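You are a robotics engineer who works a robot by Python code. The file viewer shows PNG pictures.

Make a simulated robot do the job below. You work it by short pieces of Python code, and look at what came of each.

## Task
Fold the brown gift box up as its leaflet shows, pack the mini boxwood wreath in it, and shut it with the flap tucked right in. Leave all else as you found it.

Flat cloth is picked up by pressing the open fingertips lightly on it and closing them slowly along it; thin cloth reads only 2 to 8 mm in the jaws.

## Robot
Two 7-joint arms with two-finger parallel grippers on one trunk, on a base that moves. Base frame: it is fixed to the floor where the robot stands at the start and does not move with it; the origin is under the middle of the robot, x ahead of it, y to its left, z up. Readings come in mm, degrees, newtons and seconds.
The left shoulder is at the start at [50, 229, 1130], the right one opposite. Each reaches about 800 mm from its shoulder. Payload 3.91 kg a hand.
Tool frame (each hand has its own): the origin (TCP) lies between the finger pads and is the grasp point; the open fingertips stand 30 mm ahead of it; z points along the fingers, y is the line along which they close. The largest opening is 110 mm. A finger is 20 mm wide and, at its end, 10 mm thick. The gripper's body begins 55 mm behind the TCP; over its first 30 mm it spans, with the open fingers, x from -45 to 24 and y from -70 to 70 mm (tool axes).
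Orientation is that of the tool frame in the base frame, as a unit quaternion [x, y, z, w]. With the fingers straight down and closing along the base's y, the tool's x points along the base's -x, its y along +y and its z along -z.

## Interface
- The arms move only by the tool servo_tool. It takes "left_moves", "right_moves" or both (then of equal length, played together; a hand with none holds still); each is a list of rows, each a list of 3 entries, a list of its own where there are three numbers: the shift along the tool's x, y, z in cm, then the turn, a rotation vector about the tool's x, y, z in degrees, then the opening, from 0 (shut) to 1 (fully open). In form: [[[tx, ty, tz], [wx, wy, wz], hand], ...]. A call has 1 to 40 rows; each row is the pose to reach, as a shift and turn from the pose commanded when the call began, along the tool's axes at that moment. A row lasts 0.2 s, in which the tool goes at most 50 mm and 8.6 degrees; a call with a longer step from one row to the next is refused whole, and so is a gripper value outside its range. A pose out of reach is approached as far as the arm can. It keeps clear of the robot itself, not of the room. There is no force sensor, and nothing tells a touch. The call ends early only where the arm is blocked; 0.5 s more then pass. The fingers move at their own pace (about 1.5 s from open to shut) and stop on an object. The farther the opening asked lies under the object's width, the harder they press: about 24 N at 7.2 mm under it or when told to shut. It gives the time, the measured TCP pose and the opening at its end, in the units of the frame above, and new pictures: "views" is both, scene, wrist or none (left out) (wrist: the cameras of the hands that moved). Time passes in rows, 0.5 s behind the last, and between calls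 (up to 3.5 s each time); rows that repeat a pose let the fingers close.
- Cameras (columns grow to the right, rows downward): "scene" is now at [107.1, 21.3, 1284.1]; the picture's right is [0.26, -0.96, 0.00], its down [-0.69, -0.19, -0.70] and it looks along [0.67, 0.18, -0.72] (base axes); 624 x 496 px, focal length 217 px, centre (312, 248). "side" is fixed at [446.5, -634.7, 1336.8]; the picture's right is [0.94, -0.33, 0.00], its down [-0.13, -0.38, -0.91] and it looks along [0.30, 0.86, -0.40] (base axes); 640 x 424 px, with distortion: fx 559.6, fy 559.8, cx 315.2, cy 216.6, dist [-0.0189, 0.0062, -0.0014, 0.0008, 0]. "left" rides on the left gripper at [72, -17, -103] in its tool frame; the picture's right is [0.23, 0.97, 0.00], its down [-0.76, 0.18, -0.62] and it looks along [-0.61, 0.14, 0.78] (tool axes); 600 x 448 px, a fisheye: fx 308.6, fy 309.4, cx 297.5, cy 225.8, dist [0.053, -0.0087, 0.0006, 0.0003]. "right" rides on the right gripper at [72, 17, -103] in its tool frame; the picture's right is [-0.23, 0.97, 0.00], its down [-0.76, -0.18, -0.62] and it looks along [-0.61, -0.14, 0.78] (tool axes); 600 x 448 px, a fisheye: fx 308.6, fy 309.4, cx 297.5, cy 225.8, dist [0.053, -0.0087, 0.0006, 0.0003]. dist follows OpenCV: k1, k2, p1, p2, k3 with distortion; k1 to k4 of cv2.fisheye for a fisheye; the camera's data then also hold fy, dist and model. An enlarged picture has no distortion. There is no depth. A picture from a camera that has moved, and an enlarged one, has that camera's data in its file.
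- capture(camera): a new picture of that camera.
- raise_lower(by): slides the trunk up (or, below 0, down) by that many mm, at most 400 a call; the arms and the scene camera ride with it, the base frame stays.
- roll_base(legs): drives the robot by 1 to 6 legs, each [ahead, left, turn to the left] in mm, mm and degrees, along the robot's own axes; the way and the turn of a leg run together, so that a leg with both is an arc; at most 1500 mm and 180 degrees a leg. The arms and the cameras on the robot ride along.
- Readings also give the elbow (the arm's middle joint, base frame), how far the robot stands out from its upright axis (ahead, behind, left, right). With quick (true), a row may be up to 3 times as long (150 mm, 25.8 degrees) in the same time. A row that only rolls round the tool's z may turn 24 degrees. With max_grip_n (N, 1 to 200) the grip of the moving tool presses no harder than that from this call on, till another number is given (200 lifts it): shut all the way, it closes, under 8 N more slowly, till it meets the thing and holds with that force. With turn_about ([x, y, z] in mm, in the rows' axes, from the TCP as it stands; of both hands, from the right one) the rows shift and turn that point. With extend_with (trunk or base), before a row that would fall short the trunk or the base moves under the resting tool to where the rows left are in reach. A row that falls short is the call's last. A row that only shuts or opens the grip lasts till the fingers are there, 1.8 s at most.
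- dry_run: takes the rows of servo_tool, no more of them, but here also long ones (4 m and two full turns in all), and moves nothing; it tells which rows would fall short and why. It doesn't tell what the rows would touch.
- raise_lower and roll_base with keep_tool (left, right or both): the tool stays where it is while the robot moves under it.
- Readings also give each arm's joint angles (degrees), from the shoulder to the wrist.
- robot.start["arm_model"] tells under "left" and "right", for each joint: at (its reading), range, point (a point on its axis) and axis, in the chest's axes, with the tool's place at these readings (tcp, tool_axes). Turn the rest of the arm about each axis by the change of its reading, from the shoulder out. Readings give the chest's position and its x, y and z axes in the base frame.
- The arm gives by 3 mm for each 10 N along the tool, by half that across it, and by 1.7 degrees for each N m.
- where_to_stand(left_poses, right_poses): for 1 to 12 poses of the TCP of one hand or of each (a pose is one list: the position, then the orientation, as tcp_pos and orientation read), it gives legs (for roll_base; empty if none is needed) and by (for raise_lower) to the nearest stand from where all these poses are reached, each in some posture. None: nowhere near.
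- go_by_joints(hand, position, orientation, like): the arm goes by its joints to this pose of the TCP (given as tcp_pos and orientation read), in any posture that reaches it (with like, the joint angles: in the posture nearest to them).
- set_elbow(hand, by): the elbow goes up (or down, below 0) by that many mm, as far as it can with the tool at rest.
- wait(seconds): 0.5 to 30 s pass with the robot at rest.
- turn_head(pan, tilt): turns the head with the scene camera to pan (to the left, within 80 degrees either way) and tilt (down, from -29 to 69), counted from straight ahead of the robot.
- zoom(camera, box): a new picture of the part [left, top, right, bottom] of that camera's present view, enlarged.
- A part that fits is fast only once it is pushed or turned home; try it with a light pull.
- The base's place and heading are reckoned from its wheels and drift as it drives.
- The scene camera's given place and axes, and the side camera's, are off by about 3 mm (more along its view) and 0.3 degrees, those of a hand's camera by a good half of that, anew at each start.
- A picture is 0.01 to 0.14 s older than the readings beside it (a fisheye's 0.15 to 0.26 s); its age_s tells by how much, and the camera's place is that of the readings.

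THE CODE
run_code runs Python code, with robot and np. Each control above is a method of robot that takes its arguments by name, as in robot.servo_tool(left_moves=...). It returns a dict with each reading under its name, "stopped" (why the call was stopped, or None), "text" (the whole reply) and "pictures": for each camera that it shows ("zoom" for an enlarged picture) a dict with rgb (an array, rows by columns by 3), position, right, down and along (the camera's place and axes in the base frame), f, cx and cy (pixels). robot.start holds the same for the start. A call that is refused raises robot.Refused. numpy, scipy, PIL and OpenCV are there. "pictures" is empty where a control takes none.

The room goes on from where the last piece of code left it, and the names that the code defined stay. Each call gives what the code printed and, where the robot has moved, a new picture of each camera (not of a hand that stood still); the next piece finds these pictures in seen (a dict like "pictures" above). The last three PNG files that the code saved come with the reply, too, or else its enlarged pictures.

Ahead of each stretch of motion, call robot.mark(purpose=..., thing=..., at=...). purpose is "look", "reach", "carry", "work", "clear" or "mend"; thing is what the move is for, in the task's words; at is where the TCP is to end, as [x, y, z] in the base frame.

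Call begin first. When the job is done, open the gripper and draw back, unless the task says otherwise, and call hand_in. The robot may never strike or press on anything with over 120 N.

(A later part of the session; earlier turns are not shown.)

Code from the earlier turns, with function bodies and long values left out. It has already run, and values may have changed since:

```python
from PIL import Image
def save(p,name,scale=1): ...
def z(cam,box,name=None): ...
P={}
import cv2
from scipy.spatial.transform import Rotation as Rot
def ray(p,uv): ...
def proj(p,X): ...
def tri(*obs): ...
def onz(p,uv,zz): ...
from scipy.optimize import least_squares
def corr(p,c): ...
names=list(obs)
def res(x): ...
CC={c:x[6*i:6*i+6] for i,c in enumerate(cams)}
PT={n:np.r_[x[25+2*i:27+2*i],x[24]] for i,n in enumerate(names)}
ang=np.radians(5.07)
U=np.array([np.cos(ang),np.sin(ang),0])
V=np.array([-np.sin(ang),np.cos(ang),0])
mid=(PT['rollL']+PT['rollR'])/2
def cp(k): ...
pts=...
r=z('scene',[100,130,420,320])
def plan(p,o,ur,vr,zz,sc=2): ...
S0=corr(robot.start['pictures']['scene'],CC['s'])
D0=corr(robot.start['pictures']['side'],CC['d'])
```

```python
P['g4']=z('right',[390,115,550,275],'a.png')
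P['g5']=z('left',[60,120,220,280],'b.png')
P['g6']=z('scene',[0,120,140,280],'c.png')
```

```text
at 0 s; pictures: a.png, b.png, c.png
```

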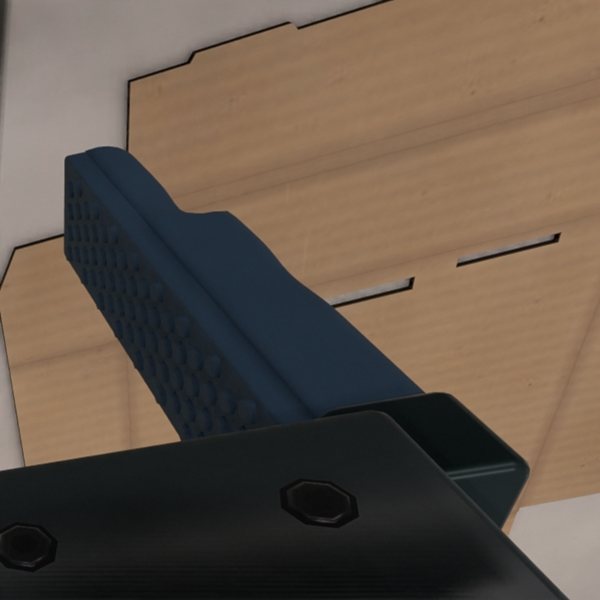

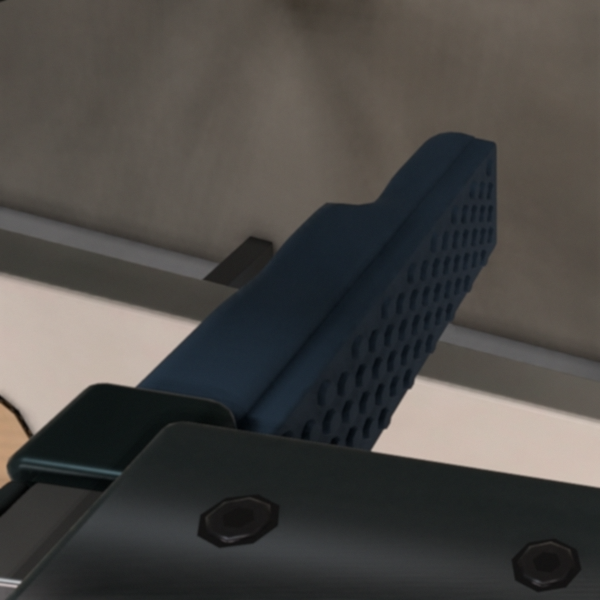

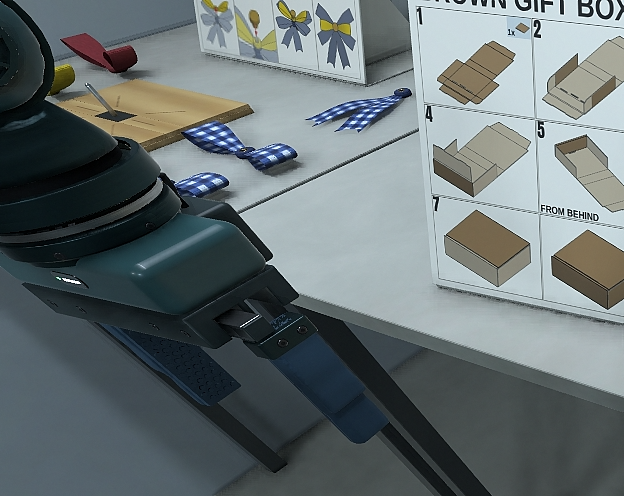

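```python
st=dict(robot.start)
def toolframe(r,h): return np.array(r[h+'_tcp_pos'],float),Rot.from_quat(r[h+'_orientation']).as_matrix()
p0,R0=toolframe(st,'right')
def ontool(p,uv,ax,val,p0=p0,R0=R0):
    o,d=ray(p,uv); o=R0.T@(o-p0); d=R0.T@d
    return o+d*(val-o[ax])/d[ax]
for uv in [(66,157),(88,150),(125,148),(140,160),(180,211),(228,211),(290,272),(420,392),(255,428)]: print(uv,ontool(cp('g4') if False else corr(P['g4'],CC['r']),uv,0,10))
print('far tip',ontool(corr(P['g4'],CC['r']),(66,256),0,-10))
pl,Rl=toolframe(st,'left')
for uv in [(496,143),(470,135),(440,134),(376,203),(326,205),(240,290),(140,388)]: print('L',uv,ontool(corr(P['g5'],CC['l']),uv,0,10,pl,Rl))
G1=corr(P['g1'],CC['d']); G2=corr(P['g2'],CC['s']); G3=corr(P['g3'],CC['d'])
for uv in [(250,372),(362,352),(219,261),(342,240),(176,58),(311,35)]: print('g3',uv,ontool(G3,uv,1,-63))
for uv in [(224,163),(272,158),(264,72),(220,85),(112,233),(226,212),(108,190),(220,170)]: print('g1',uv,ontool(G1,uv,1,-50),ontool(G1,uv,1,-25))
for uv in [(141,222),(150,120),(180,60),(215,120),(152,105),(92,150),(80,195),(590,165),(540,250)]: print('g2',uv,ontool(G2,uv,0,24),ontool(G2,uv,0,-24))
for uv in [(335,245),(420,285),(490,275),(522,205),(430,155),(365,190)]: print('cam',uv,ontool(G2,uv,0,80),ontool(G2,uv,0,100))
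```

```text
(66, 157) [10.   55.58 28.  ]
(88, 150) [10.   59.51 28.87]
(125, 148) [10.   64.84 26.58]
(140, 160) [10.   65.26 21.02]
(180, 211) [10.   64.07  2.32]
(228, 211) [10.   69.48 -0.34]
(290, 272) [ 10.    69.14 -17.72]
(420, 392) [ 10.    69.29 -42.17]
(255, 428) [ 10.    53.19 -43.44]
far tip [-10.    56.01  28.79]
L (496, 143) [ 10.   -55.02  28.87]
L (470, 135) [ 10.   -59.45  29.77]
L (440, 134) [ 10.   -63.55  27.83]
L (376, 203) [ 10.   -63.6    2.59]
L (326, 205) [ 10.   -68.84  -0.48]
L (240, 290) [ 10.   -68.75 -22.26]
L (140, 388) [ 10.   -68.73 -40.43]
g3 (250, 372) [ 11.12 -63.    28.85]
g3 (362, 352) [ -8.44 -63.    29.41]
g3 (219, 261) [ 12.42 -63.     3.22]
g3 (342, 240) [ -8.56 -63.     3.68]
g3 (176, 58) [ 12.51 -63.   -40.37]
g3 (311, 35) [ -9.66 -63.   -40.51]
g1 (224, 163) [-23.57 -50.   -80.21] [-21.8  -25.   -68.03]
g1 (272, 158) [-43.23 -50.   -79.4 ] [-42.58 -25.   -67.17]
g1 (264, 72) [ -45.04  -50.   -119.9 ] [ -44.49  -25.   -109.97]
g1 (220, 85) [ -27.04  -50.   -116.39] [ -25.47  -25.   -106.26]
g1 (112, 233) [ 25.12 -50.   -54.65] [ 29.63 -25.   -41.03]
g1 (226, 212) [-21.06 -50.   -56.38] [-19.16 -25.   -42.85]
g1 (108, 190) [ 23.07 -50.   -75.21] [ 27.47 -25.   -62.75]
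g1 (220, 170) [-21.51 -50.   -77.15] [-19.63 -25.   -64.8 ]
g2 (141, 222) [ 24.    56.18 -58.16] [-24.    35.96 -23.45]
g2 (150, 120) [ 24.    69.65 -98.94] [-24.    51.92 -71.77]
g2 (180, 60) [  24.     69.79 -120.57] [-24.    52.08 -97.39]
g2 (215, 120) [  24.     51.51 -102.01] [-24.    30.42 -75.41]
g2 (152, 105) [  24.     71.23 -104.34] [-24.    53.79 -78.17]
g2 (92, 150) [ 24.    82.42 -84.73] [-24.    67.04 -54.93]
g2 (80, 195) [ 24.    79.61 -65.7 ] [-24.    63.72 -32.38]
g2 (590, 165) [  24.    -49.45 -103.54] [-24.   -89.2  -77.21]
g2 (540, 250) [ 24.  -58.2 -71.6] [-24.   -99.56 -39.37]
cam (335, 245) [  80.     32.   -101.08] [ 100.     45.11 -115.3 ]
cam (420, 285) [ 80.     6.71 -92.38] [ 100.     22.31 -107.46]
cam (490, 275) [ 80.    -5.37 -99.22] [ 100.     11.41 -113.63]
cam (522, 205) [  80.      1.93 -121.28] [ 100.     18.   -133.52]
cam (430, 155) [  80.     27.7  -131.35] [ 100.     41.24 -142.6 ]
cam (365, 190) [  80.     34.9  -119.21] [ 100.     47.73 -131.65]
at 0 s; pictures: none, as the robot has not moved
```

```python
from scipy.spatial.transform import Slerp
from scipy.interpolate import PchipInterpolator
RD=np.diag([-1.,1,-1])
def rx(a): return Rot.from_euler('x',a,degrees=True).as_matrix()
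def ry(a): return Rot.from_euler('y',a,degrees=True).as_matrix()
def rz(a): return Rot.from_euler('z',a,degrees=True).as_matrix()
def ori(yaw=0,roll=0,pitch=0,spin=0):
    # pitch>0: fingers point ahead; roll>0: fingers point to the left
    return rz(yaw)@rx(roll)@ry(-pitch)@rz(spin)@RD
CMD={h:[*toolframe(st,h),110.] for h in ('left','right')}
CMD['left'][1]=RD.copy(); CMD['right'][1]=RD.copy()
LAST=st
def spline(h,wps,step=38,rstep=6.5,n=None,start=None):
    pts=[start or CMD[h]]+[list(w) for w in wps]
    ps=np.array([w[0] for w in pts],float); Rs=Rot.from_matrix(np.array([w[1] for w in pts])); gs=np.array([w[2] for w in pts],float)
    d=[max(np.linalg.norm(ps[i+1]-ps[i])/step,np.degrees((Rs[i].inv()*Rs[i+1]).magnitude())/rstep,1e-3) for i in range(len(pts)-1)]
    t=np.r_[0,np.cumsum(d)]
    n=n or max(2,int(np.ceil(t[-1]*1.2+1)))
    s=np.arange(1,n+1)/n; a=min(.5,max(.12,1.8/n))
    e=np.where(s<a,s*s/(2*a),np.where(s>1-a,1-a-(1-s)**2/(2*a),s-a/2))/(1-a)
    tt=np.clip(e*t[-1],0,t[-1])
    pp=PchipInterpolator(t,ps)(tt) if len(pts)>2 else ps[0]+np.outer(tt/t[-1],ps[1]-ps[0])
    RR=Slerp(t,Rs)(tt).as_matrix(); gg=np.interp(tt,t,gs)
    return [[pp[i],RR[i],gg[i]] for i in range(n)]
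def rows(h,path):
    p,R,_=CMD[h]
    return [[(R.T@(q-p)/10).tolist(),np.degrees(Rot.from_matrix(R.T@Q).as_rotvec()).tolist(),float(np.clip(g/110,0,1))] for q,Q,g in path]
def pack(L,R):
    n=max(len(L or []),len(R or [])); kw={}
    if L: L=L+[L[-1]]*(n-len(L)); kw['left_moves']=rows('left',L)
    if R: R=R+[R[-1]]*(n-len(R)); kw['right_moves']=rows('right',R)
    return kw
def dry(L=None,R=None):
    r=robot.dry_run(**pack(L,R)); print(r['text']); return r
def report(r):
    for h in ('left','right'):
        p,R=toolframe(r,h)
        print(h,'pos',p,'err',p-CMD[h][0],'rot err',np.degrees(Rot.from_matrix(R@CMD[h][1].T).as_rotvec()),'gap',r[h+'_finger_gap'],'q',r[h+'_joint angles'],'elbow',r[h+'_elbow'])
    print('t',r['time'],'stopped',r['stopped'],'chest',r['chest position'])
def go(L=None,R=None,quiet=False,**kw):
    global LAST
    r=robot.servo_tool(**pack(L,R),**kw); LAST=r
    if L: CMD['left']=list(L[-1])
    if R: CMD['right']=list(R[-1])
    if r['stopped']: print(r['text'])
    if not quiet: report(r)
    return r
class BF:
    def __init__(s,o,a): s.o=np.array([o[0],o[1],ZT]); s.a=a; s.R=rz(a)
    def __call__(s,u,v,w=0): return s.o+s.R@np.array([u,v,w],float)
    def inv(s,X): return s.R.T@(np.array(X)-s.o)
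    def ori(s,**k): return s.R@ori(**k)
ZT=852.8
B0=BF(mid,5.07)
def tipto(X,R,off): return np.array(X)-R@np.array(off,float)
# table edge
E=[onz(cp('s1'),(0,360),849.8),onz(cp('s1'),(400,496),849.8),onz(cp('d1'),(117,0),849.8),onz(cp('d1'),(59,422),849.8),onz(cp('r2'),(37,97),849.8),onz(cp('r2'),(600,25),849.8)]
print(np.array(E)); ke=np.polyfit([e[1] for e in E],[e[0] for e in E],1); print(ke,np.degrees(np.arctan(ke[0])))
Rh=B0.ori(pitch=15)
pc=tipto(B0(205,30,0),Rh,[8,0,29.5]); print(pc)
L=spline('left',[(np.array([400,300,1005.]),B0.ori(pitch=8),80),(pc+[-15,5,45],Rh,80),(pc+[0,0,6],Rh,80)])
print(len(L)); r=dry(L); print(r.keys())
```

```text
[[419.3  230.23 849.8 ]
 [402.81  97.19 849.8 ]
 [425.78 307.14 849.8 ]
 [390.58 -36.18 849.8 ]
 [384.13 -57.5  849.8 ]
 [415.21 210.87 849.8 ]]
[  0.11 392.44] 6.3149966049109185
[627.16 121.79 883.37]
20
every row is in reach
dict_keys(['stopped', 'text', 'every row is in reach', 'pictures'])
at 0 s; pictures: scene, side
```

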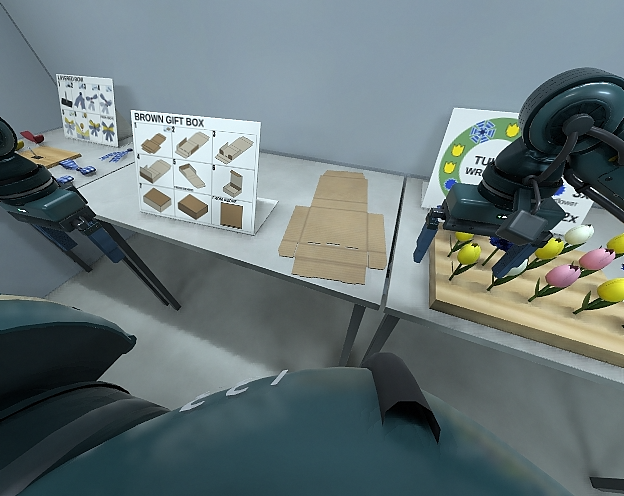

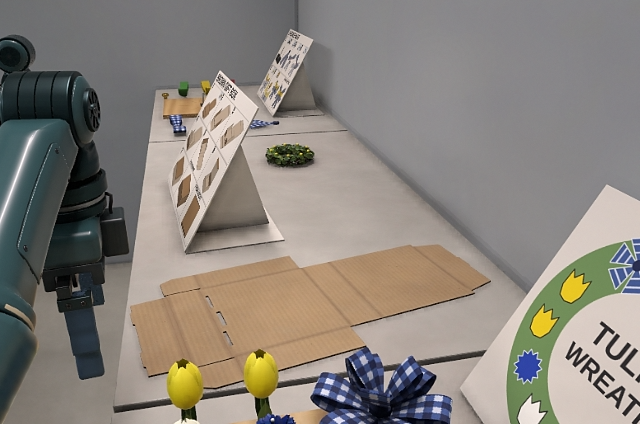

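```python
def gboxes(h,g):
    cy=17 if h=='right' else -17; b={}
    for s,n in ((1,'+'),(-1,'-')):
        def yy(a,c): return sorted([s*(g/2+a),s*(g/2+c)])
        b['tip'+n]=([-10,10],yy(0,10),[3,29.5]); b['fin'+n]=([-11,11],yy(0,15),[-42,3]); b['car'+n]=([-14,14],yy(-2,25),[-66,-42])
    b['rail']=([-24,24],[-61,61],[-80,-55]); b['body']=([-25,25],[-71,71],[-122,-80]); b['block']=([-45,-24],[-30,30],[-120,-67])
    b['cam']=([52,100],[cy-24,cy+24],[-138,-85]); b['brk']=([24,70],[cy-10,cy+10],[-150,-120]); b['wrist']=([-46,46],[-46,46],[-240,-122])
    return {k:np.array(v,float) for k,v in b.items()}
def bpts(b,d=7):
    ax=[np.linspace(lo,hi,max(2,int((hi-lo)/d)+2)) for lo,hi in b]
    G=np.stack(np.meshgrid(*ax,indexing='ij'),-1).reshape(-1,3)
    return G[np.any((G==b[:,0])|(G==b[:,1]),1)]
def sdf(b,X):
    q=np.abs(X-b.mean(1))-(b[:,1]-b[:,0])/2
    return np.linalg.norm(np.maximum(q,0),axis=1)+np.minimum(q.max(1),0)
def gpts(h,pose): return {k:pose[0]+bpts(b)@pose[1].T for k,b in gboxes(h,pose[2]).items()}
def gdist(h,pose,X):
    Y=(X-pose[0])@pose[1]
    return min((round(float(sdf(b,Y).min()),1),k) for k,b in gboxes(h,pose[2]).items())
def handhand(pl,pr): return min((*gdist('left',pl,X),k) for k,X in gpts('right',pr).items())
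# blank model; w=0 is the top (inner) face; hinge axes taken at mid thickness
HW=-1.5
def hinge(pt,axis,a):
    T=np.eye(4); R=Rot.from_rotvec(np.radians(a)*np.array(axis,float)).as_matrix(); pt=np.array(pt,float)
    T[:3,:3]=R; T[:3,3]=pt-R@pt; return T
OUT={'base':[(111,-96.5),(293,-96.5),(293,96.5),(111,96.5)],
'sideL':[(113,96.5),(290,96.5),(290,147.3),(113,147.3)],'sideR':[(113,-96.5),(290,-96.5),(290,-147.3),(113,-147.3)],
'tabL':[(113,99.5),(113,147),(73.4,146.6),(54,137),(54,99.5)],'tabR':[(113,-99.5),(113,-147),(73.4,-146.6),(54,-137),(54,-99.5)],
'front':[(111,-97),(111,97),(56.3,97),(56.3,-97)],'rim':[(56.3,-93.5),(56.3,93.5),(50.3,93.5),(50.3,-93.5)],
'inner':[(50.3,-93.5),(50.3,93.5),(0,90.2),(0,70.3),(-2.8,68.1),(-2.8,37.5),(0,35.6),(0,-35.6),(-2.8,-37.5),(-2.8,-68.1),(0,-70.3),(0,-90.2)],
'back':[(293,-96.2),(347.3,-96.2),(347.3,96.2),(293,96.2)],'lid':[(347.3,-96.2),(519.6,-96.2),(519.6,96.2),(347.3,96.2)],
'tuck':[(519.6,-86.6),(570.4,-75.1),(570.4,-17.7),(573.4,-16.3),(573.4,16.3),(570.4,17.7),(570.4,75.1),(519.6,86.6)]}
def frames(a):
    g=lambda k:a.get(k,0); T={'base':np.eye(4)}
    T['sideL']=hinge([0,96.5,HW],[1,0,0],g('sideL')); T['sideR']=hinge([0,-96.5,HW],[-1,0,0],g('sideR'))
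    T['tabL']=T['sideL']@hinge([113.5,0,HW],[0,1,0],g('tabL')); T['tabR']=T['sideR']@hinge([113.5,0,HW],[0,1,0],g('tabR'))
    T['front']=hinge([110.7,0,HW],[0,1,0],g('front')); T['rim']=T['front']@hinge([56.3,0,HW],[0,1,0],g('rim')); T['inner']=T['rim']@hinge([50.3,0,HW],[0,1,0],g('inner'))
    T['back']=hinge([293.2,0,HW],[0,-1,0],g('back')); T['lid']=T['back']@hinge([347.3,0,HW],[0,-1,0],g('lid')); T['tuck']=T['lid']@hinge([519.6,0,HW],[0,-1,0],g('tuck'))
    return T
def bp(B,a,k,u,v,w=0):
    q=frames(a)[k]@np.array([u,v,w,1.]); return B(*q[:3])
def panelpts(B,a,k,d=5):
    o=np.array(OUT[k],np.float32); lo,hi=o.min(0),o.max(0)
    G=[(u,v) for u in np.linspace(lo[0],hi[0],int((hi[0]-lo[0])/d)+2) for v in np.linspace(lo[1],hi[1],int((hi[1]-lo[1])/d)+2) if cv2.pointPolygonTest(o,(float(u),float(v)),True)>-.3]
    G=np.array(G); X=np.vstack([np.c_[G,np.full(len(G),w),np.ones(len(G))] for w in (0,-3)])@frames(a)[k].T
    return B.o+X[:,:3]@B.R.T
def boxdist(h,pose,B,a,lim=15):
    o={k:gdist(h,pose,panelpts(B,a,k)) for k in OUT}
    return {k:v for k,v in o.items() if v[0]<lim}
def overlay(p,B,a,name,extra=(),ws=(0,),keys=None):
    im=np.ascontiguousarray(p['rgb']).copy()
    for k in keys or OUT:
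        for w in ws:
            o=OUT[k]+[OUT[k][0]]; X=[bp(B,a,k,u,v,w) for u,v in o]
            X=np.vstack([np.linspace(X[i],X[i+1],8) for i in range(len(X)-1)])
            q=proj(p,X); cv2.polylines(im,[np.round(np.clip(q,-3e3,3e3)*16).astype(np.int32)],False,(255,0,0),1,cv2.LINE_AA,4)
    for X in extra:
        q=proj(p,X)[0]; cv2.circle(im,(int(q[0]),int(q[1])),3,(0,255,0),1)
    if name: Image.fromarray(im).save(name)
    return im
B1=BF((256,131.5),-6.3)
hold=[tipto(B1(205,30,0),B1.ori(pitch=15),[8,0,29.5]),B1.ori(pitch=15),90]
def sidepose(B,s,th,r=44,g=40,u=131,tilt=30,w=-3):
    # outer finger's pad tip edge on the outside of the side wall s (+1 left) at radius r
    R=B.ori(roll=-s*tilt); X=bp(B,{'sideL':th,'sideR':th},'sideL' if s>0 else 'sideR',u,s*(96.5+r),w)
    return [tipto(X,R,[0,s*g/2,29.5]),R,g]
for th in (60,90,120,140):
    q=sidepose(B1,-1,th,r=38); print(th,B1.inv(q[0]),handhand(hold,q),boxdist('right',q,B1,{'sideR':th}))
```

```text
60 [ 131.   -114.23   66.21] (47.9, 'body', 'rail') {'sideR': (0.0, 'tip-'), 'tabR': (8.0, 'tip-')}
90 [131.   -95.43  72.05] (29.8, 'body', 'rail') {'sideR': (0.9, 'tip-'), 'tabR': (8.1, 'tip-')}
120 [131.   -76.23  67.71] (10.2, 'body', 'rail') {'sideR': (0.5, 'tip-'), 'tabR': (8.0, 'tip-')}
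140 [131.   -65.78  59.62] (-0.5, 'body', 'rail') {'sideR': (0.2, 'tip-'), 'tabR': (8.0, 'tip-')}
at 0 s; pictures: none, as the robot has not moved
```

```python
Rh=B0.ori(pitch=15)
pc=tipto(B0(222,32,0),Rh,[8,0,29.5]); print(pc)
L=spline('left',[(np.array([410,290,1003.]),B0.ori(pitch=8),96),(pc+[-40,12,60],Rh,90),(pc+[-2,0,10],Rh,90)])
L+=[[pc+[0,0,d],Rh,90] for d in (5,1.5,-1,-2)]
dry(L)
robot.mark(purpose='reach',thing='brown gift box blank',at=pc.tolist())
r=go(L)
```

```text
[643.91 125.29 883.37]
every row is in reach
left pos [643.3 126.  884.2] err [-0.61  0.71  2.83] rot err [-0.1  -0.08  0.12] gap 90.5 q [74.8, 14.8, -70.8, 55.5, 59.1, -82.6, 43.0] elbow [344.4, 289.1, 1053.8]
right pos [ 391.2 -141.6 1040.5] err [-1.5 -0.2  1.2] rot err [0. 0. 0.] gap 110.0 q [81.7, 36.4, -60.3, 113.6, -86.2, 115.3, -103.7] elbow [307.0, -396.7, 1098.9]
t 5.0 stopped None chest [-0.8, 0.4, 1128.2]
at 5 s; pictures: scene, left, side
```

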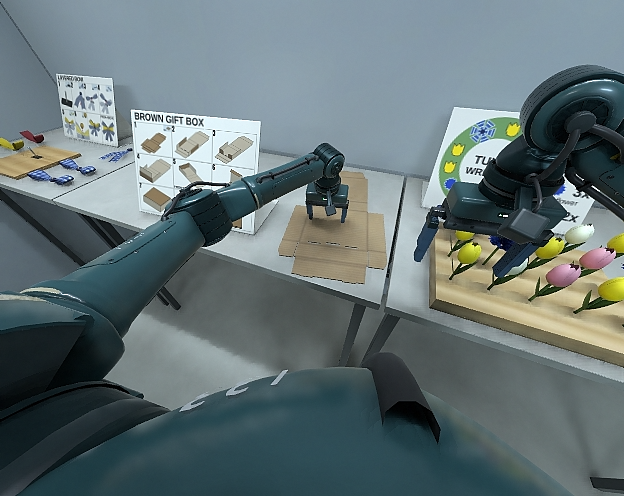

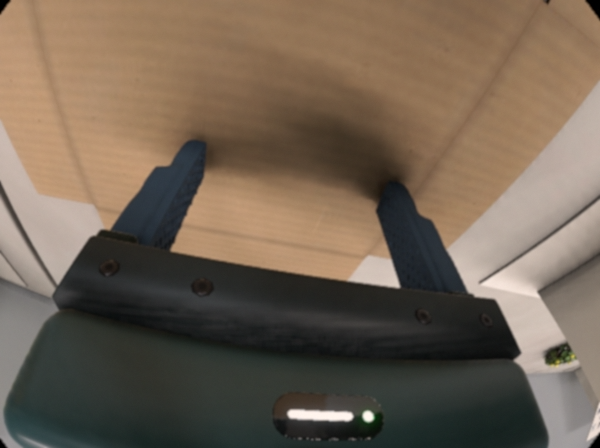

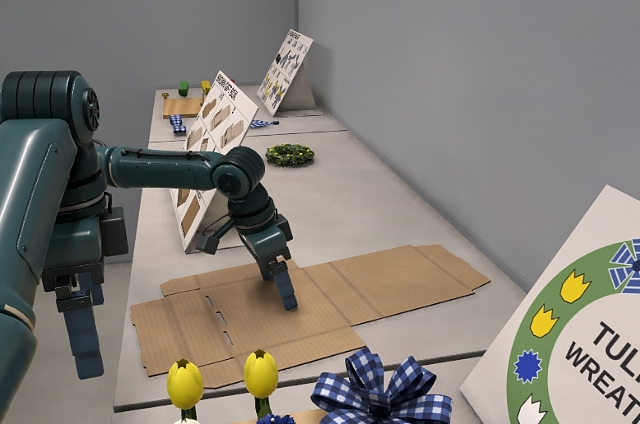

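```python
P['h1']=z('side',[245,255,325,320]); P['h2']=z('scene',[297,195,357,235]); P['h3']=z('left',[120,80,480,300])
def govl(p,h,pose,im,keys=('tip+','tip-')):
    for k in keys:
        b=gboxes(h,pose[2])[k]
        C=np.array([[b[0,i],b[1,j],b[2,l]] for i in (0,1) for j in (0,1) for l in (0,1)])
        q=proj(p,pose[0]+C@pose[1].T)
        for i in range(8):
            for m in (1,2,4):
                if not i&m: cv2.line(im,tuple(np.round(q[i]*16).astype(int)),tuple(np.round(q[i|m]*16).astype(int)),(0,255,0),1,cv2.LINE_AA,4)
    return im
def meas(h,r=None):
    r=r or LAST; return [*toolframe(r,h),r[h+'_finger_gap']]
for k,c,n in (('h1','d','a.png'),('h2','s','b.png'),('h3','l','c.png')):
    p=corr(P[k],CC[c]) if c!='l' else P[k]
    Image.fromarray(govl(p,'left',meas('left'),overlay(p,B0,{},None))).save(n); print(P[k]['position'])
```

```text
[ 446.5 -634.7 1336.8]
[ 106.2   21.1 1282.4]
[549.3  99.5 965.6]
at 5 s; pictures: a.png, b.png, c.png
```

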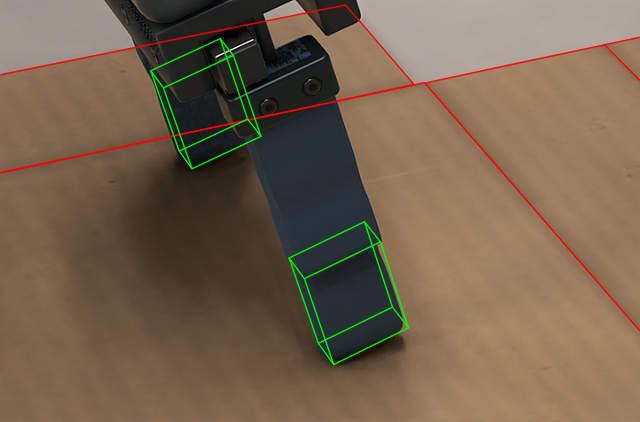

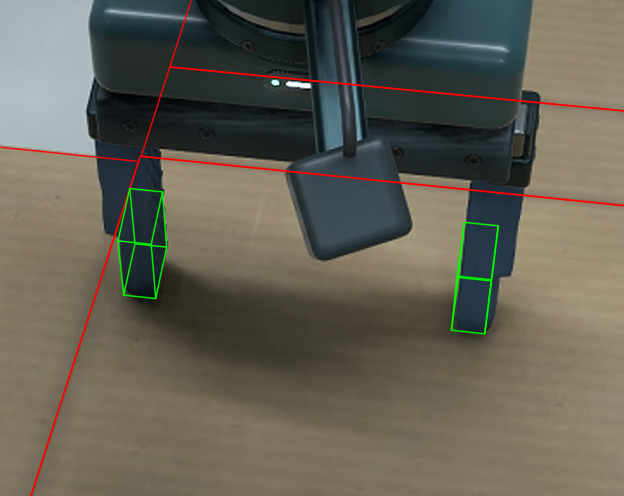

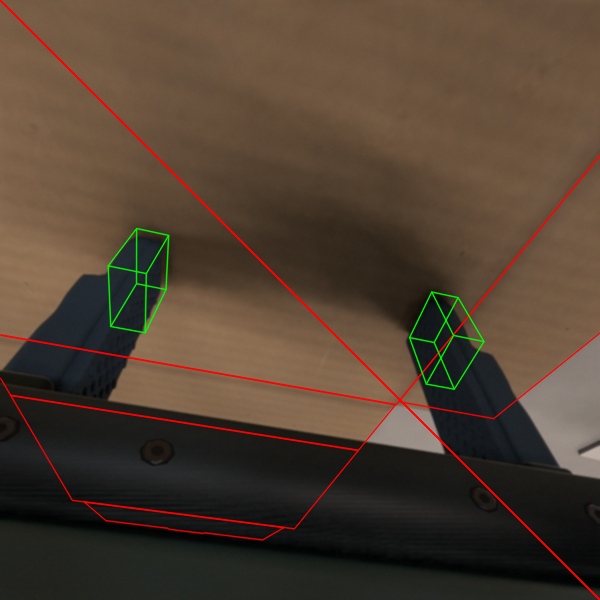

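```python
B1=BF((251,132),-6.3)
R1=B1.ori(pitch=15); p1=tipto(B1(222,32,-3),R1,[8,0,29.5])
CMDs=[CMD['left'][0]+[0,0,-1],CMD['left'][1],90]
L=[CMDs]+spline('left',[(p1,R1,90)],step=20,start=CMDs)
dry(L)
robot.mark(purpose='carry',thing='brown gift box blank',at=p1.tolist())
r=go(L)
save(r['pictures']['scene'],'a.png') if 'scene' in r['pictures'] else None
def zc(cam,box):
    p=z(cam,box); c={'scene':'s','side':'d'}.get(cam)
    return corr(p,CC[c]) if c else p
def zat(cam,X,size):
    p=robot.capture(camera=cam)['pictures'][cam]; q=proj(p,X)[0]; H,W=p['rgb'].shape[:2]
    sx=size/2; sy=size/2*(H/W if cam in('scene','side') else 1)
    q=np.clip(q,[sx,sy],[W-sx,H-sy])
    return zc(cam,[int(q[0]-sx),int(q[1]-sy),int(q[0]+sx),int(q[1]+sy)])
pa=zat('scene',B1(150,0),230); overlay(pa,B1,{},'a.png')
pb=zat('side',B1(220,0),420); overlay(pb,B1,{},'b.png')
```

```text
every row is in reach
left pos [476.5 139.1 883.5] err [ 1.24 -0.34  3.13] rot err [-0.14 -0.65  0.04] gap 90.4 q [65.7, 38.7, -71.8, 108.2, 59.5, -89.7, 58.2] elbow [280.9, 409.5, 1029.3]
right pos [ 391.5 -141.7 1040.2] err [-1.2 -0.3  0.9] rot err [0.   0.11 0.  ] gap 110.0 q [81.5, 36.5, -60.4, 113.7, -86.4, 115.1, -103.7] elbow [306.0, -398.6, 1100.9]
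t 8.0 stopped None chest [-0.2, -0.3, 1129.3]
at 8 s; pictures: scene, left, side, a.png, b.png
```

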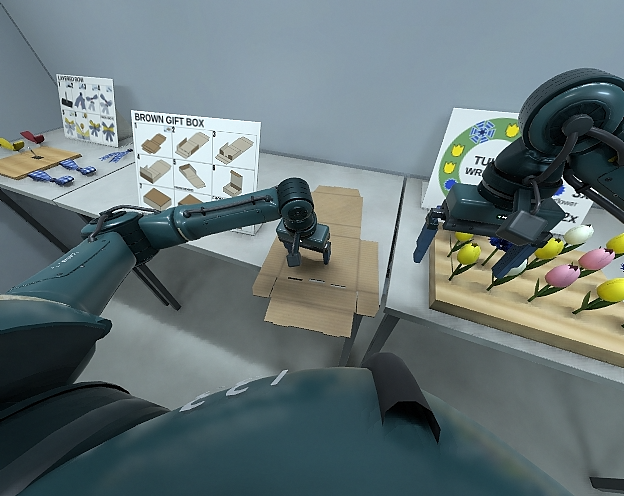

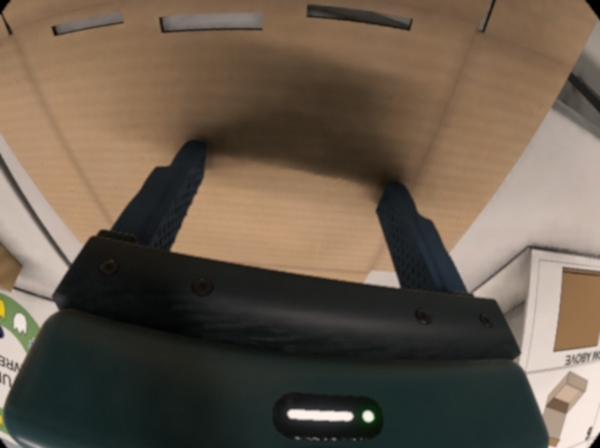

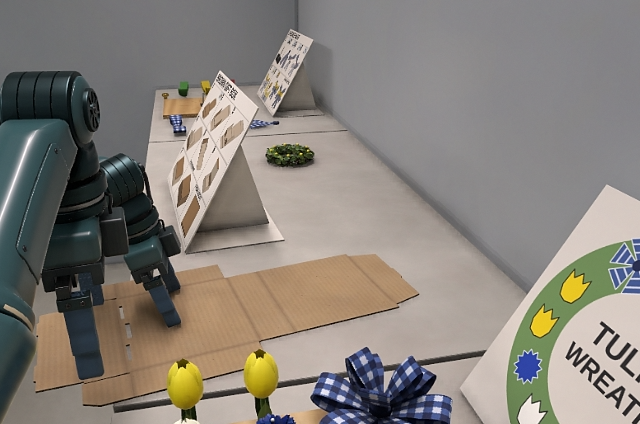

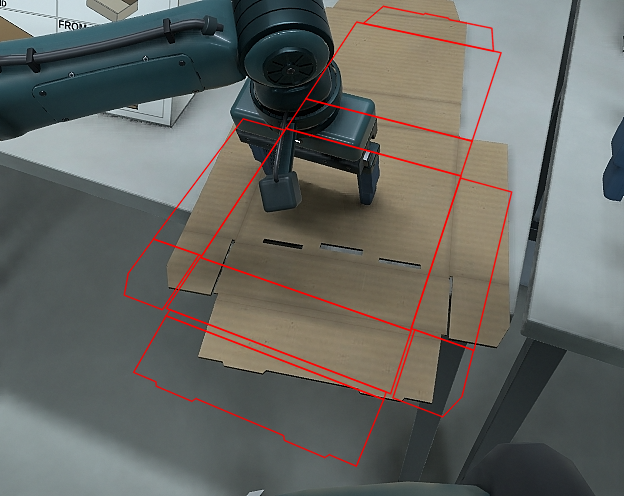

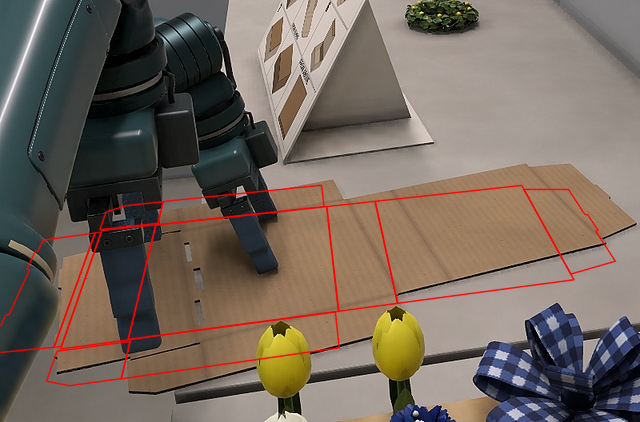

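```python
def fit(ob,B,a,free=(),movebox=True,show=True):
    def un(x):
        b=BF(x[:2],x[2]) if movebox else B; aa=dict(a); aa.update(zip(free,x[3:])); return b,aa
    def f(x):
        b,aa=un(x)
        o=[(proj(p,bp(b,aa,*pt))[0]-uv)*np.linalg.norm(bp(b,aa,*pt)-p['position'])/p['f'] for p,uv,pt in ob]
        return np.r_[np.concatenate(o),1e-3*(x-x0)]
    x0=np.r_[B.o[:2],B.a,[a.get(k,0) for k in free]].astype(float)
    s=least_squares(f,x0); b,aa=un(s.x)
    if show: print('B',b.o,round(b.a,2),{k:round(float(v),1) for k,v in aa.items()},'res mm',np.round(s.fun[:2*len(ob)],1))
    return b,aa
ob=[(pa,(198,356),('inner',0,90.2)),(pa,(433,402),('inner',0,-90.2)),(pa,(169,286),('tabL',54,137)),(pa,(167,266),('tabL',73.4,146.6)),(pa,(498,346),('tabR',54,-137)),(pa,(507,143),('sideR',290,-147.3)),
(pb,(636,222),('tuck',570.4,-75.1)),(pb,(571,164),('tuck',570.4,75.1)),(pb,(525,164),('lid',519.6,96.2)),(pb,(333,180),('sideL',290,147.3)),(pb,(129,388),('tabR',54,-137))]
B,A=fit(ob,B1,{})
def uedge(B,v):
    o=B(0,v); d=B.R[:,0]; return (ke[1]+ke[0]*o[1]-o[0])/(d[0]-ke[0]*d[1])
print(uedge(B,147),uedge(B,0),uedge(B,-147), B.inv(CMD['left'][0]+CMD['left'][1]@[8,0,29.5]))
overlay(pa,B,{},'a.png');overlay(pb,B,{},'b.png')
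```

```text
B [291.81  88.72 852.8 ] 3.88 {} res mm [ 0.4  0.2 -1.   0.  -0.4  0.9 -0.2  0.4 -0.9  0.3  0.4  0.5  0.7  0.6 -0.8 -0.9  1.1 -0.9  0.3 -0.9  1.1  2.3]
137.97776983996837 111.53525208964965 85.09273433933086 [186.37  38.19  -3.  ]
at 8 s; pictures: a.png, b.png
```

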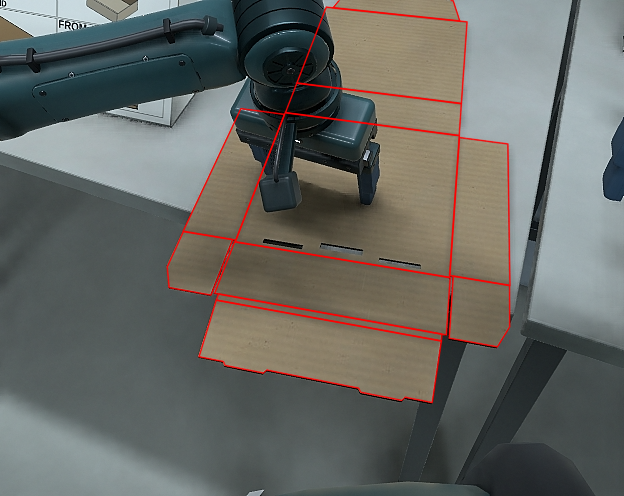

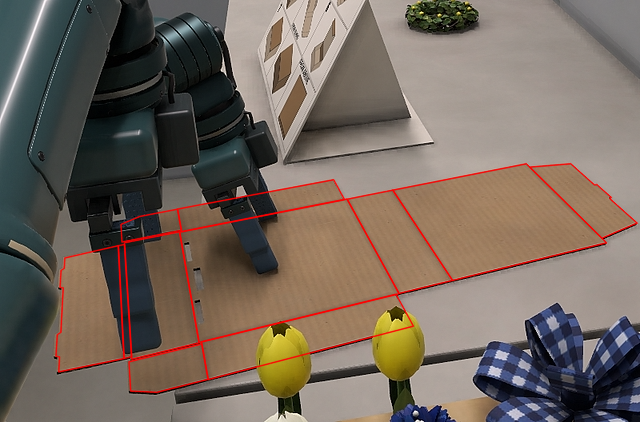

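```python
def foldpose(B,s,th,u,tilt=38,g=40,sdep=12,off=0):
    k='sideL' if s>0 else 'sideR'; R=B.ori(roll=-s*tilt); d=-R[:,2]; n=-s*R[:,1]
    if th<=90-tilt: X=bp(B,{k:th},k,u,s*147.3,-3)-sdep*d
    else: X=bp(B,{k:th},k,u,s*(147.3-sdep),-3)
    return [tipto(X-off*n,R,[0,s*g/2,29.5]),R,g]
def holdpose(B,s,u,v,press,tilt=25,pitch=8,g=0):
    R=B.ori(roll=-s*tilt,pitch=pitch)
    C=np.array([[x,y*(g/2+8),29] for x in (-8,8) for y in (-1,1)]); c=C[np.argmin((C@R.T)[:,2])]
    return [tipto(B(u,v,-press),R,c),R,g]
def up(q,d): return [q[0]+np.array(d,float),q[1],q[2]]
def back(q,d): return [q[0]-q[1][:,2]*d,q[1],q[2]]
def both(wl,wr,**k):
    n=max(len(spline('left',wl,**k)),len(spline('right',wr,**k)))
    return spline('left',wl,n=n,**k),spline('right',wr,n=n,**k)
def check(L,R,B,A,every=1,lim=12):
    n=max(len(L or []),len(R or []))
    for i in range(0,n,every):
        l=L[min(i,len(L)-1)] if L else CMD['left']; r_=R[min(i,len(R)-1)] if R else CMD['right']
        a=A[min(i,len(A)-1)] if isinstance(A,list) else A
        print(i,handhand(l,r_),'L',boxdist('left',l,B,a,lim) if L else '','R',boxdist('right',r_,B,a,lim) if R else '')
q0=foldpose(B,1,0,121,off=4); hR=holdpose(B,-1,220,-22,5)
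print(B.inv(q0[0]),B.inv(hR[0]))
wl=[up(CMD['left'],[-4,6,28]),[B(140,125,75),B.ori(roll=-22,pitch=5),60],back(q0,30),q0]
wr=[[np.array([440,-60,1000.]),B.ori(roll=10,pitch=3),50],up(hR,[-4,-8,38]),up(hR,[0,0,10])]
L,R=both(wl,wr,step=30)
R+=[up(hR,[0,0,6]),up(hR,[0,0,3]),hR]
check(L,R,B,{}); dry(L,R)
for th in (90,115,135): print(th,handhand(foldpose(B,1,th,121),hR),boxdist('left',foldpose(B,1,th,121),B,{'sideL':th}))
```

```text
[121.   145.47  20.64] [223.89 -27.36  25.42]
0 (146.8, 'body', 'fin+') L {'base': (3.3, 'tip-'), 'sideL': (4.9, 'tip+')} R {}
1 (135.1, 'body', 'fin+') L {} R {}
2 (131.2, 'body', 'car+') L {} R {}
3 (135.6, 'body', 'fin+') L {} R {}
4 (139.7, 'body', 'body') L {} R {}
5 (143.0, 'body', 'rail') L {} R {}
6 (144.6, 'body', 'rail') L {} R {}
7 (145.2, 'body', 'rail') L {} R {}
8 (148.7, 'tip-', 'tip+') L {} R {}
9 (153.5, 'rail', 'rail') L {} R {}
10 (158.2, 'rail', 'rail') L {} R {}
11 (155.7, 'rail', 'rail') L {} R {}
12 (140.0, 'rail', 'rail') L {'sideL': (5.0, 'tip+'), 'tabL': (5.2, 'tip+')} R {'base': (11.0, 'tip-')}
13 (133.8, 'rail', 'rail') L {'sideL': (4.0, 'tip+'), 'tabL': (4.2, 'tip+')} R {'base': (3.8, 'tip-')}
14 (133.7, 'rail', 'rail') L {'sideL': (4.0, 'tip+'), 'tabL': (4.2, 'tip+')} R {'base': (0.2, 'tip-')}
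15 (133.7, 'rail', 'rail') L {'sideL': (4.0, 'tip+'), 'tabL': (4.2, 'tip+')} R {'base': (-1.8, 'tip-')}
16 (133.7, 'rail', 'rail') L {'sideL': (4.0, 'tip+'), 'tabL': (4.2, 'tip+')} R {'base': (-3.9, 'tip-')}
every row is in reach
90 (85.9, 'tip-', 'rail') {'sideL': (1.5, 'tip+'), 'tabL': (1.4, 'tip+')}
115 (74.5, 'tip-', 'cam') {'sideL': (0.8, 'tip+'), 'tabL': (1.2, 'tip+')}
135 (67.7, 'fin-', 'cam') {'sideL': (0.2, 'tip+'), 'tabL': (0.3, 'tip+')}
at 8 s; pictures: scene, side
```

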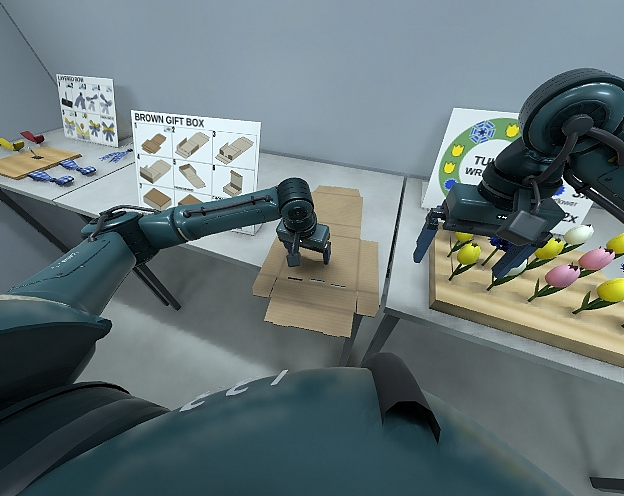

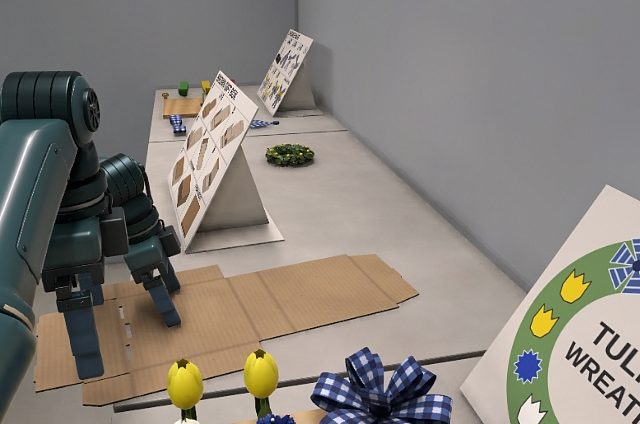

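```python
hR=holdpose(B,-1,205,0,5)
wr=[[np.array([435,-50,1000.]),B.ori(roll=10,pitch=3),50],up(hR,[-4,-8,38]),up(hR,[0,0,10])]
L,R=both(wl,wr,step=30)
R+=[up(hR,[0,0,6]),up(hR,[0,0,3]),hR]
print(min(handhand(l,r_) for l,r_ in zip(L,R)), handhand(foldpose(B,1,135,121),hR))
robot.mark(purpose='reach',thing='left side wall of the gift box',at=q0[0].tolist())
r=go(L,R)
pa=zat('scene',B(130,110),110); Image.fromarray(govl(pa,'left',meas('left'),overlay(pa,B,{},None))).save('a.png')
pb=zat('side',B(150,60),200); Image.fromarray(govl(pb,'right',meas('right'),govl(pb,'left',meas('left'),overlay(pb,B,{},None)))).save('b.png')
```

```text
(108.1, 'rail', 'rail') (45.6, 'rail', 'body')
left pos [403.1 242.7 873.7] err [0.41 0.65 0.26] rot err [ 0.16 -0.25 -0.04] gap 40.3 q [43.9, 70.7, -55.1, 110.0, 105.6, -63.5, 30.5] elbow [141.0, 515.9, 1051.7]
right pos [498.9  98.6 882.4] err [-1.68  1.08  4.18] rot err [0.34 0.06 0.16] gap 0.0 q [71.9, 7.9, -78.5, 77.8, -105.4, 68.3, -115.6] elbow [345.1, -250.5, 1037.1]
t 11.9 stopped None chest [0.0, 1.1, 1127.8]
at 12 s; pictures: scene, right, left, side, a.png, b.png
```

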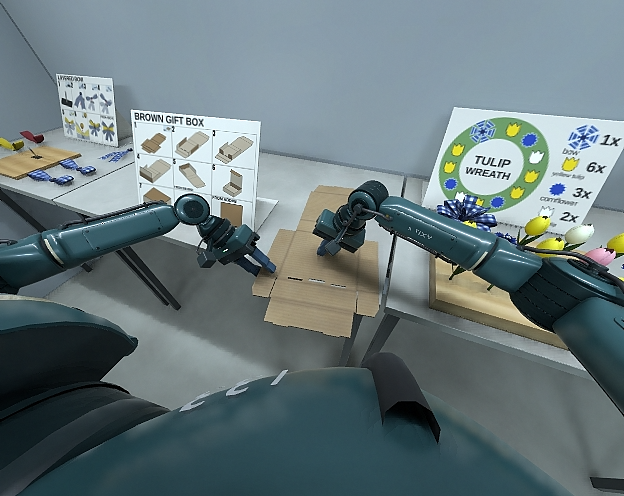

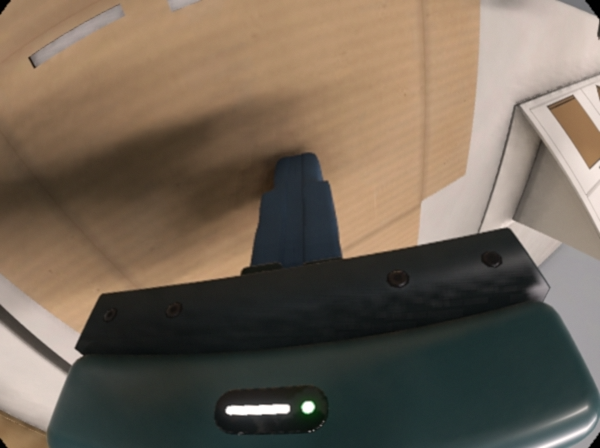

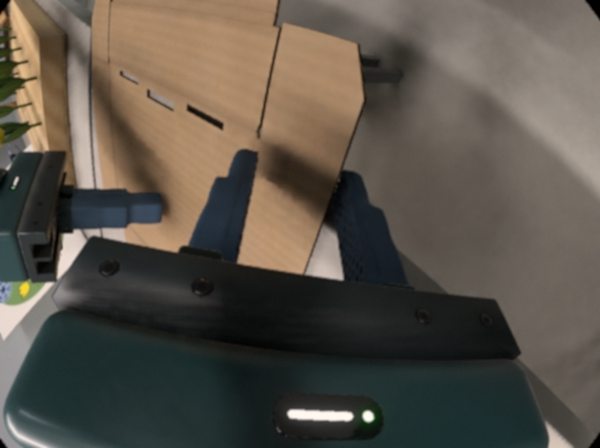

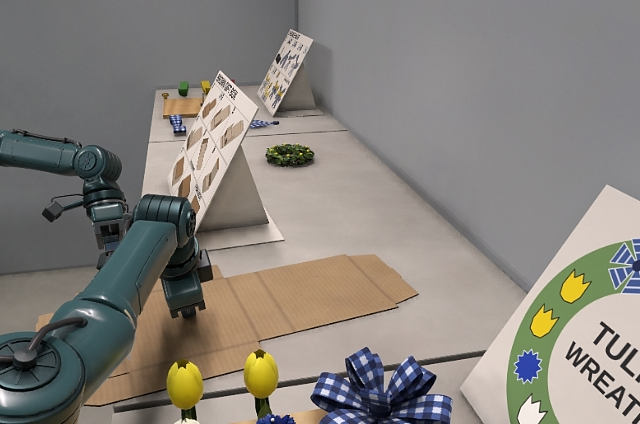

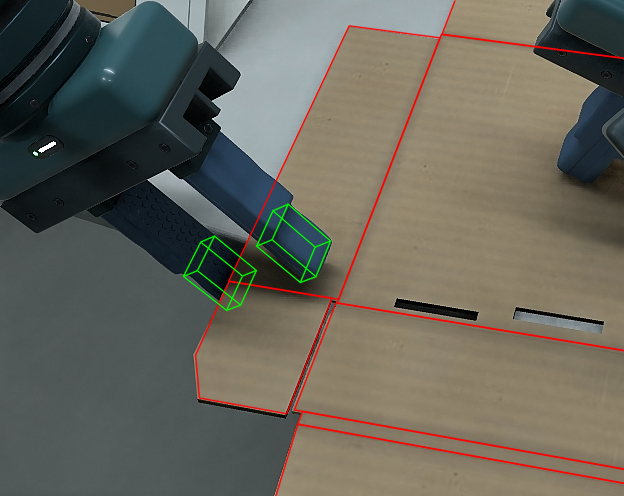

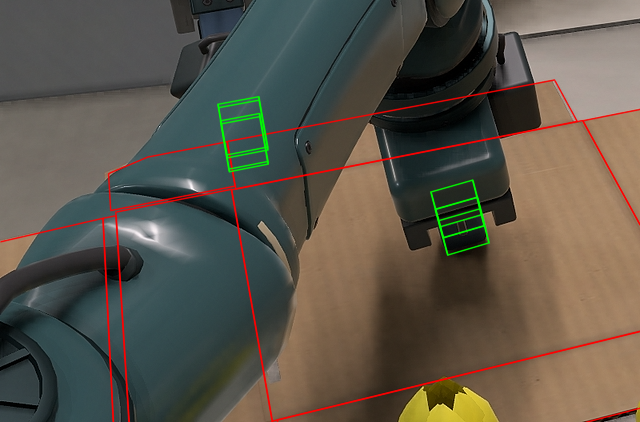

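```python
L=[foldpose(B,1,th,121) for th in (0,6,14,24,35,47,60,73,86,98,107,112)]
robot.mark(purpose='work',thing='left side wall of the gift box',at=L[-1][0].tolist())
r=go(L)
pa=zat('scene',B(150,70),130); overlay(pa,B,{'sideL':112},'a.png')
pb=robot.capture(camera='right')['pictures']['right']; overlay(pb,B,{'sideL':112},'b.png',keys=['base','sideL','tabL'])
```

```text
left pos [405.9 184.7 925.2] err [-0.83  2.22  1.8 ] rot err [ 0.52 -0.31  0.11] gap 40.7 q [52.8, 64.2, -55.9, 115.5, 101.0, -67.8, 46.1] elbow [174.7, 498.3, 1047.6]
right pos [501.   95.8 883.5] err [ 0.42 -1.72  5.28] rot err [-0.12 -0.14 -0.03] gap 0.0 q [72.0, 8.1, -78.6, 77.8, -105.5, 68.6, -115.7] elbow [348.2, -252.5, 1036.4]
t 14.8 stopped None chest [-0.1, 1.1, 1127.8]
at 15 s; pictures: scene, left, side, a.png, b.png
```

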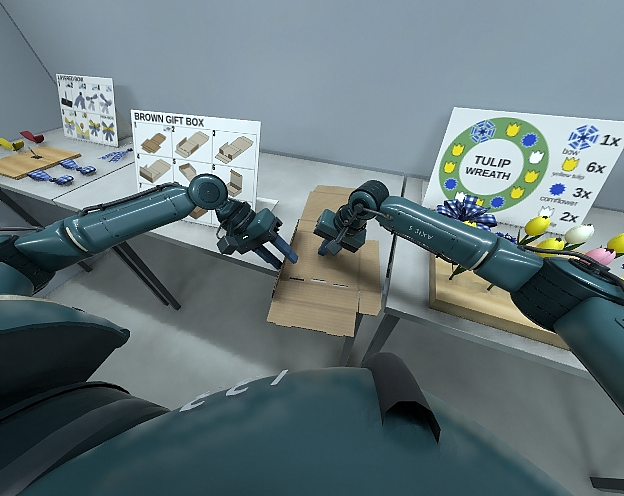

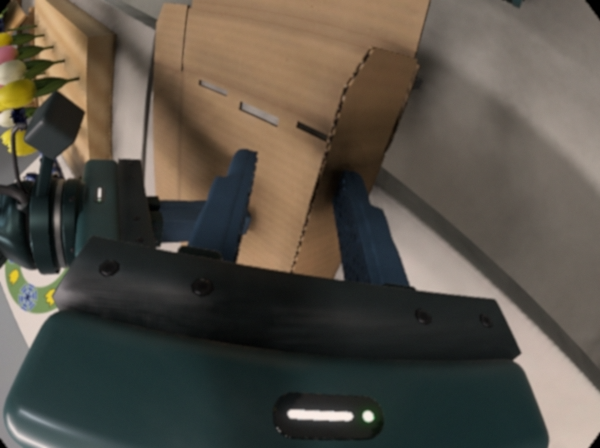

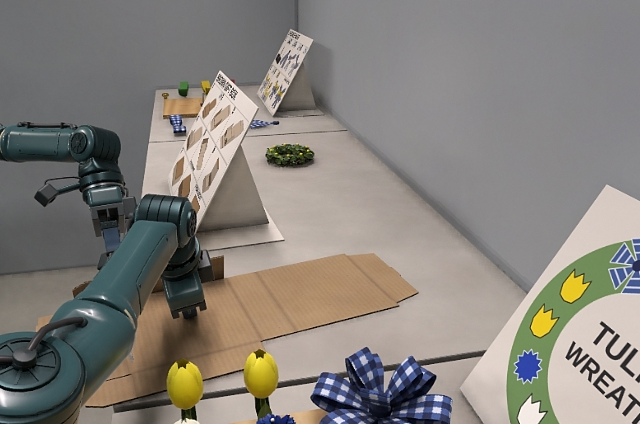

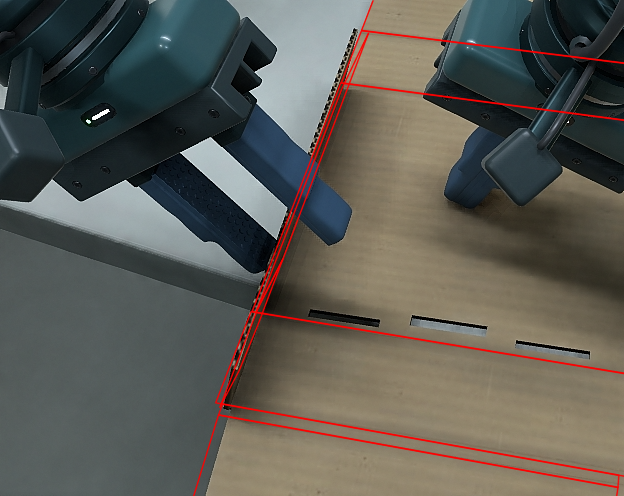

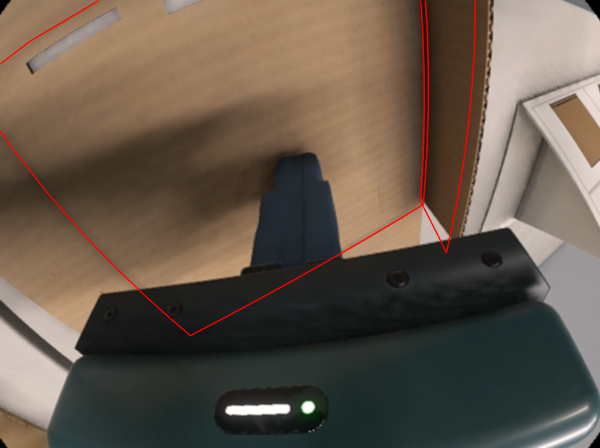

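```python
pa=zat('scene',B(120,0),170); save(pa,'a.png')
pb=zc('side',[195,240,265,300]); save(pb,'b.png')
pc_=zc('side',[240,240,430,360]); save(pc_,'c.png')
```

```text
at 15 s; pictures: a.png, b.png, c.png
```

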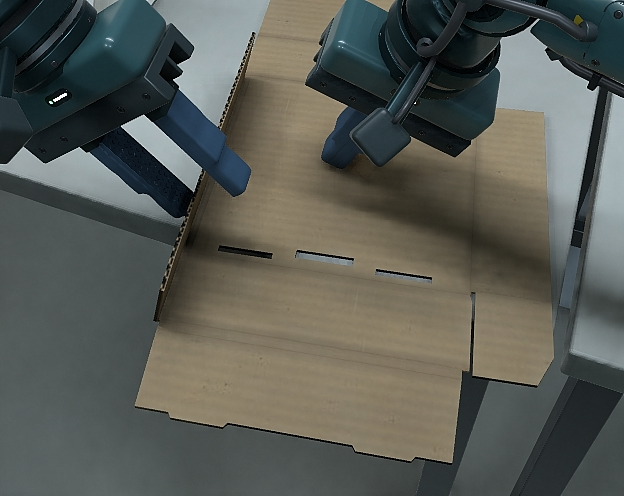

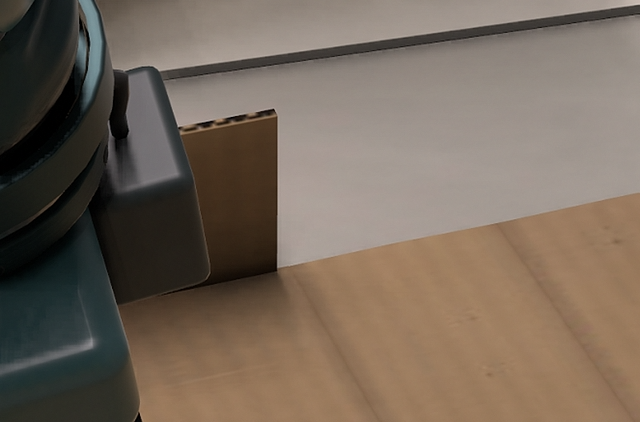

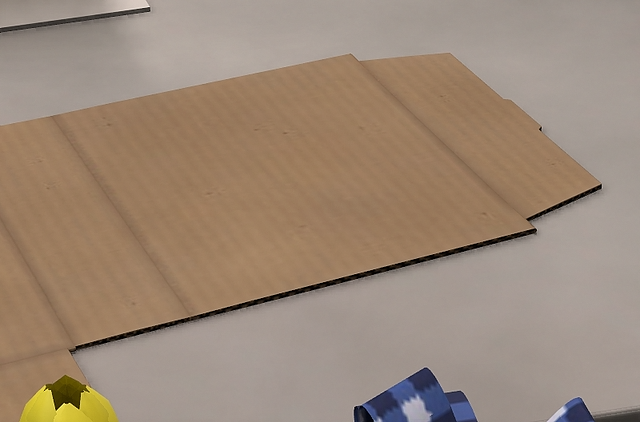

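```python
ob=[(pa,(135,405),('inner',0,90.2)),(pa,(453,460),('inner',0,-90.2)),(pa,(538,384),('tabR',54,-137)),(pa,(544,113),('sideR',290,-147.3)),(pa,(254,33),('sideL',290,147.3,-1.5)),
(pb,(277,116),('sideL',290,147.3,0)),(pb,(275,108),('sideL',290,147.3,-3)),
(pc_,(601,185),('tuck',570.4,-75.1)),(pc_,(450,53),('tuck',570.4,75.1)),(pc_,(351,54),('lid',519.6,96.2)),(pc_,(536,229),('lid',519.6,-96.2))]
for HW in (0,-1.5,-3):
    B2,A=fit(ob,B,{'sideL':105},['sideL'])
    print(B2.inv(tri((pa,(254,33)),(pb,(276,112)))[0]))
HW=-1.5
```

```text
B [292.29  82.42 852.8 ] 4.91 {'sideL': 106.5} res mm [ 0.4  0.6 -0.3  1.5 -0.1  1.2 -0.1 -0.   0.7 -1.5  0.8 -0.4  0.5 -0.5  0.5 -1.   0.  -0.4 -0.1 -0.5 -0.2 -0.6]
[289.33  84.15  48.11]
B [292.43  82.44 852.8 ] 4.9 {'sideL': 103.4} res mm [ 0.5  0.5 -0.3  1.3 -0.1  1.1 -0.1 -0.1 -0.3 -0.7  0.7  0.2  0.4  0.2  0.7 -0.9  0.2 -0.4  0.1 -0.5 -0.  -0.6]
[289.17  84.21  48.11]
B [292.57  82.46 852.8 ] 4.89 {'sideL': 100.5} res mm [ 0.5  0.3 -0.3  1.2 -0.1  0.9 -0.  -0.2 -1.3  0.1  0.7  0.7  0.3  0.8  0.9 -0.9  0.4 -0.4  0.3 -0.5  0.1 -0.6]
[289.02  84.25  48.11]
at 15 s; pictures: none, as the robot has not moved
```

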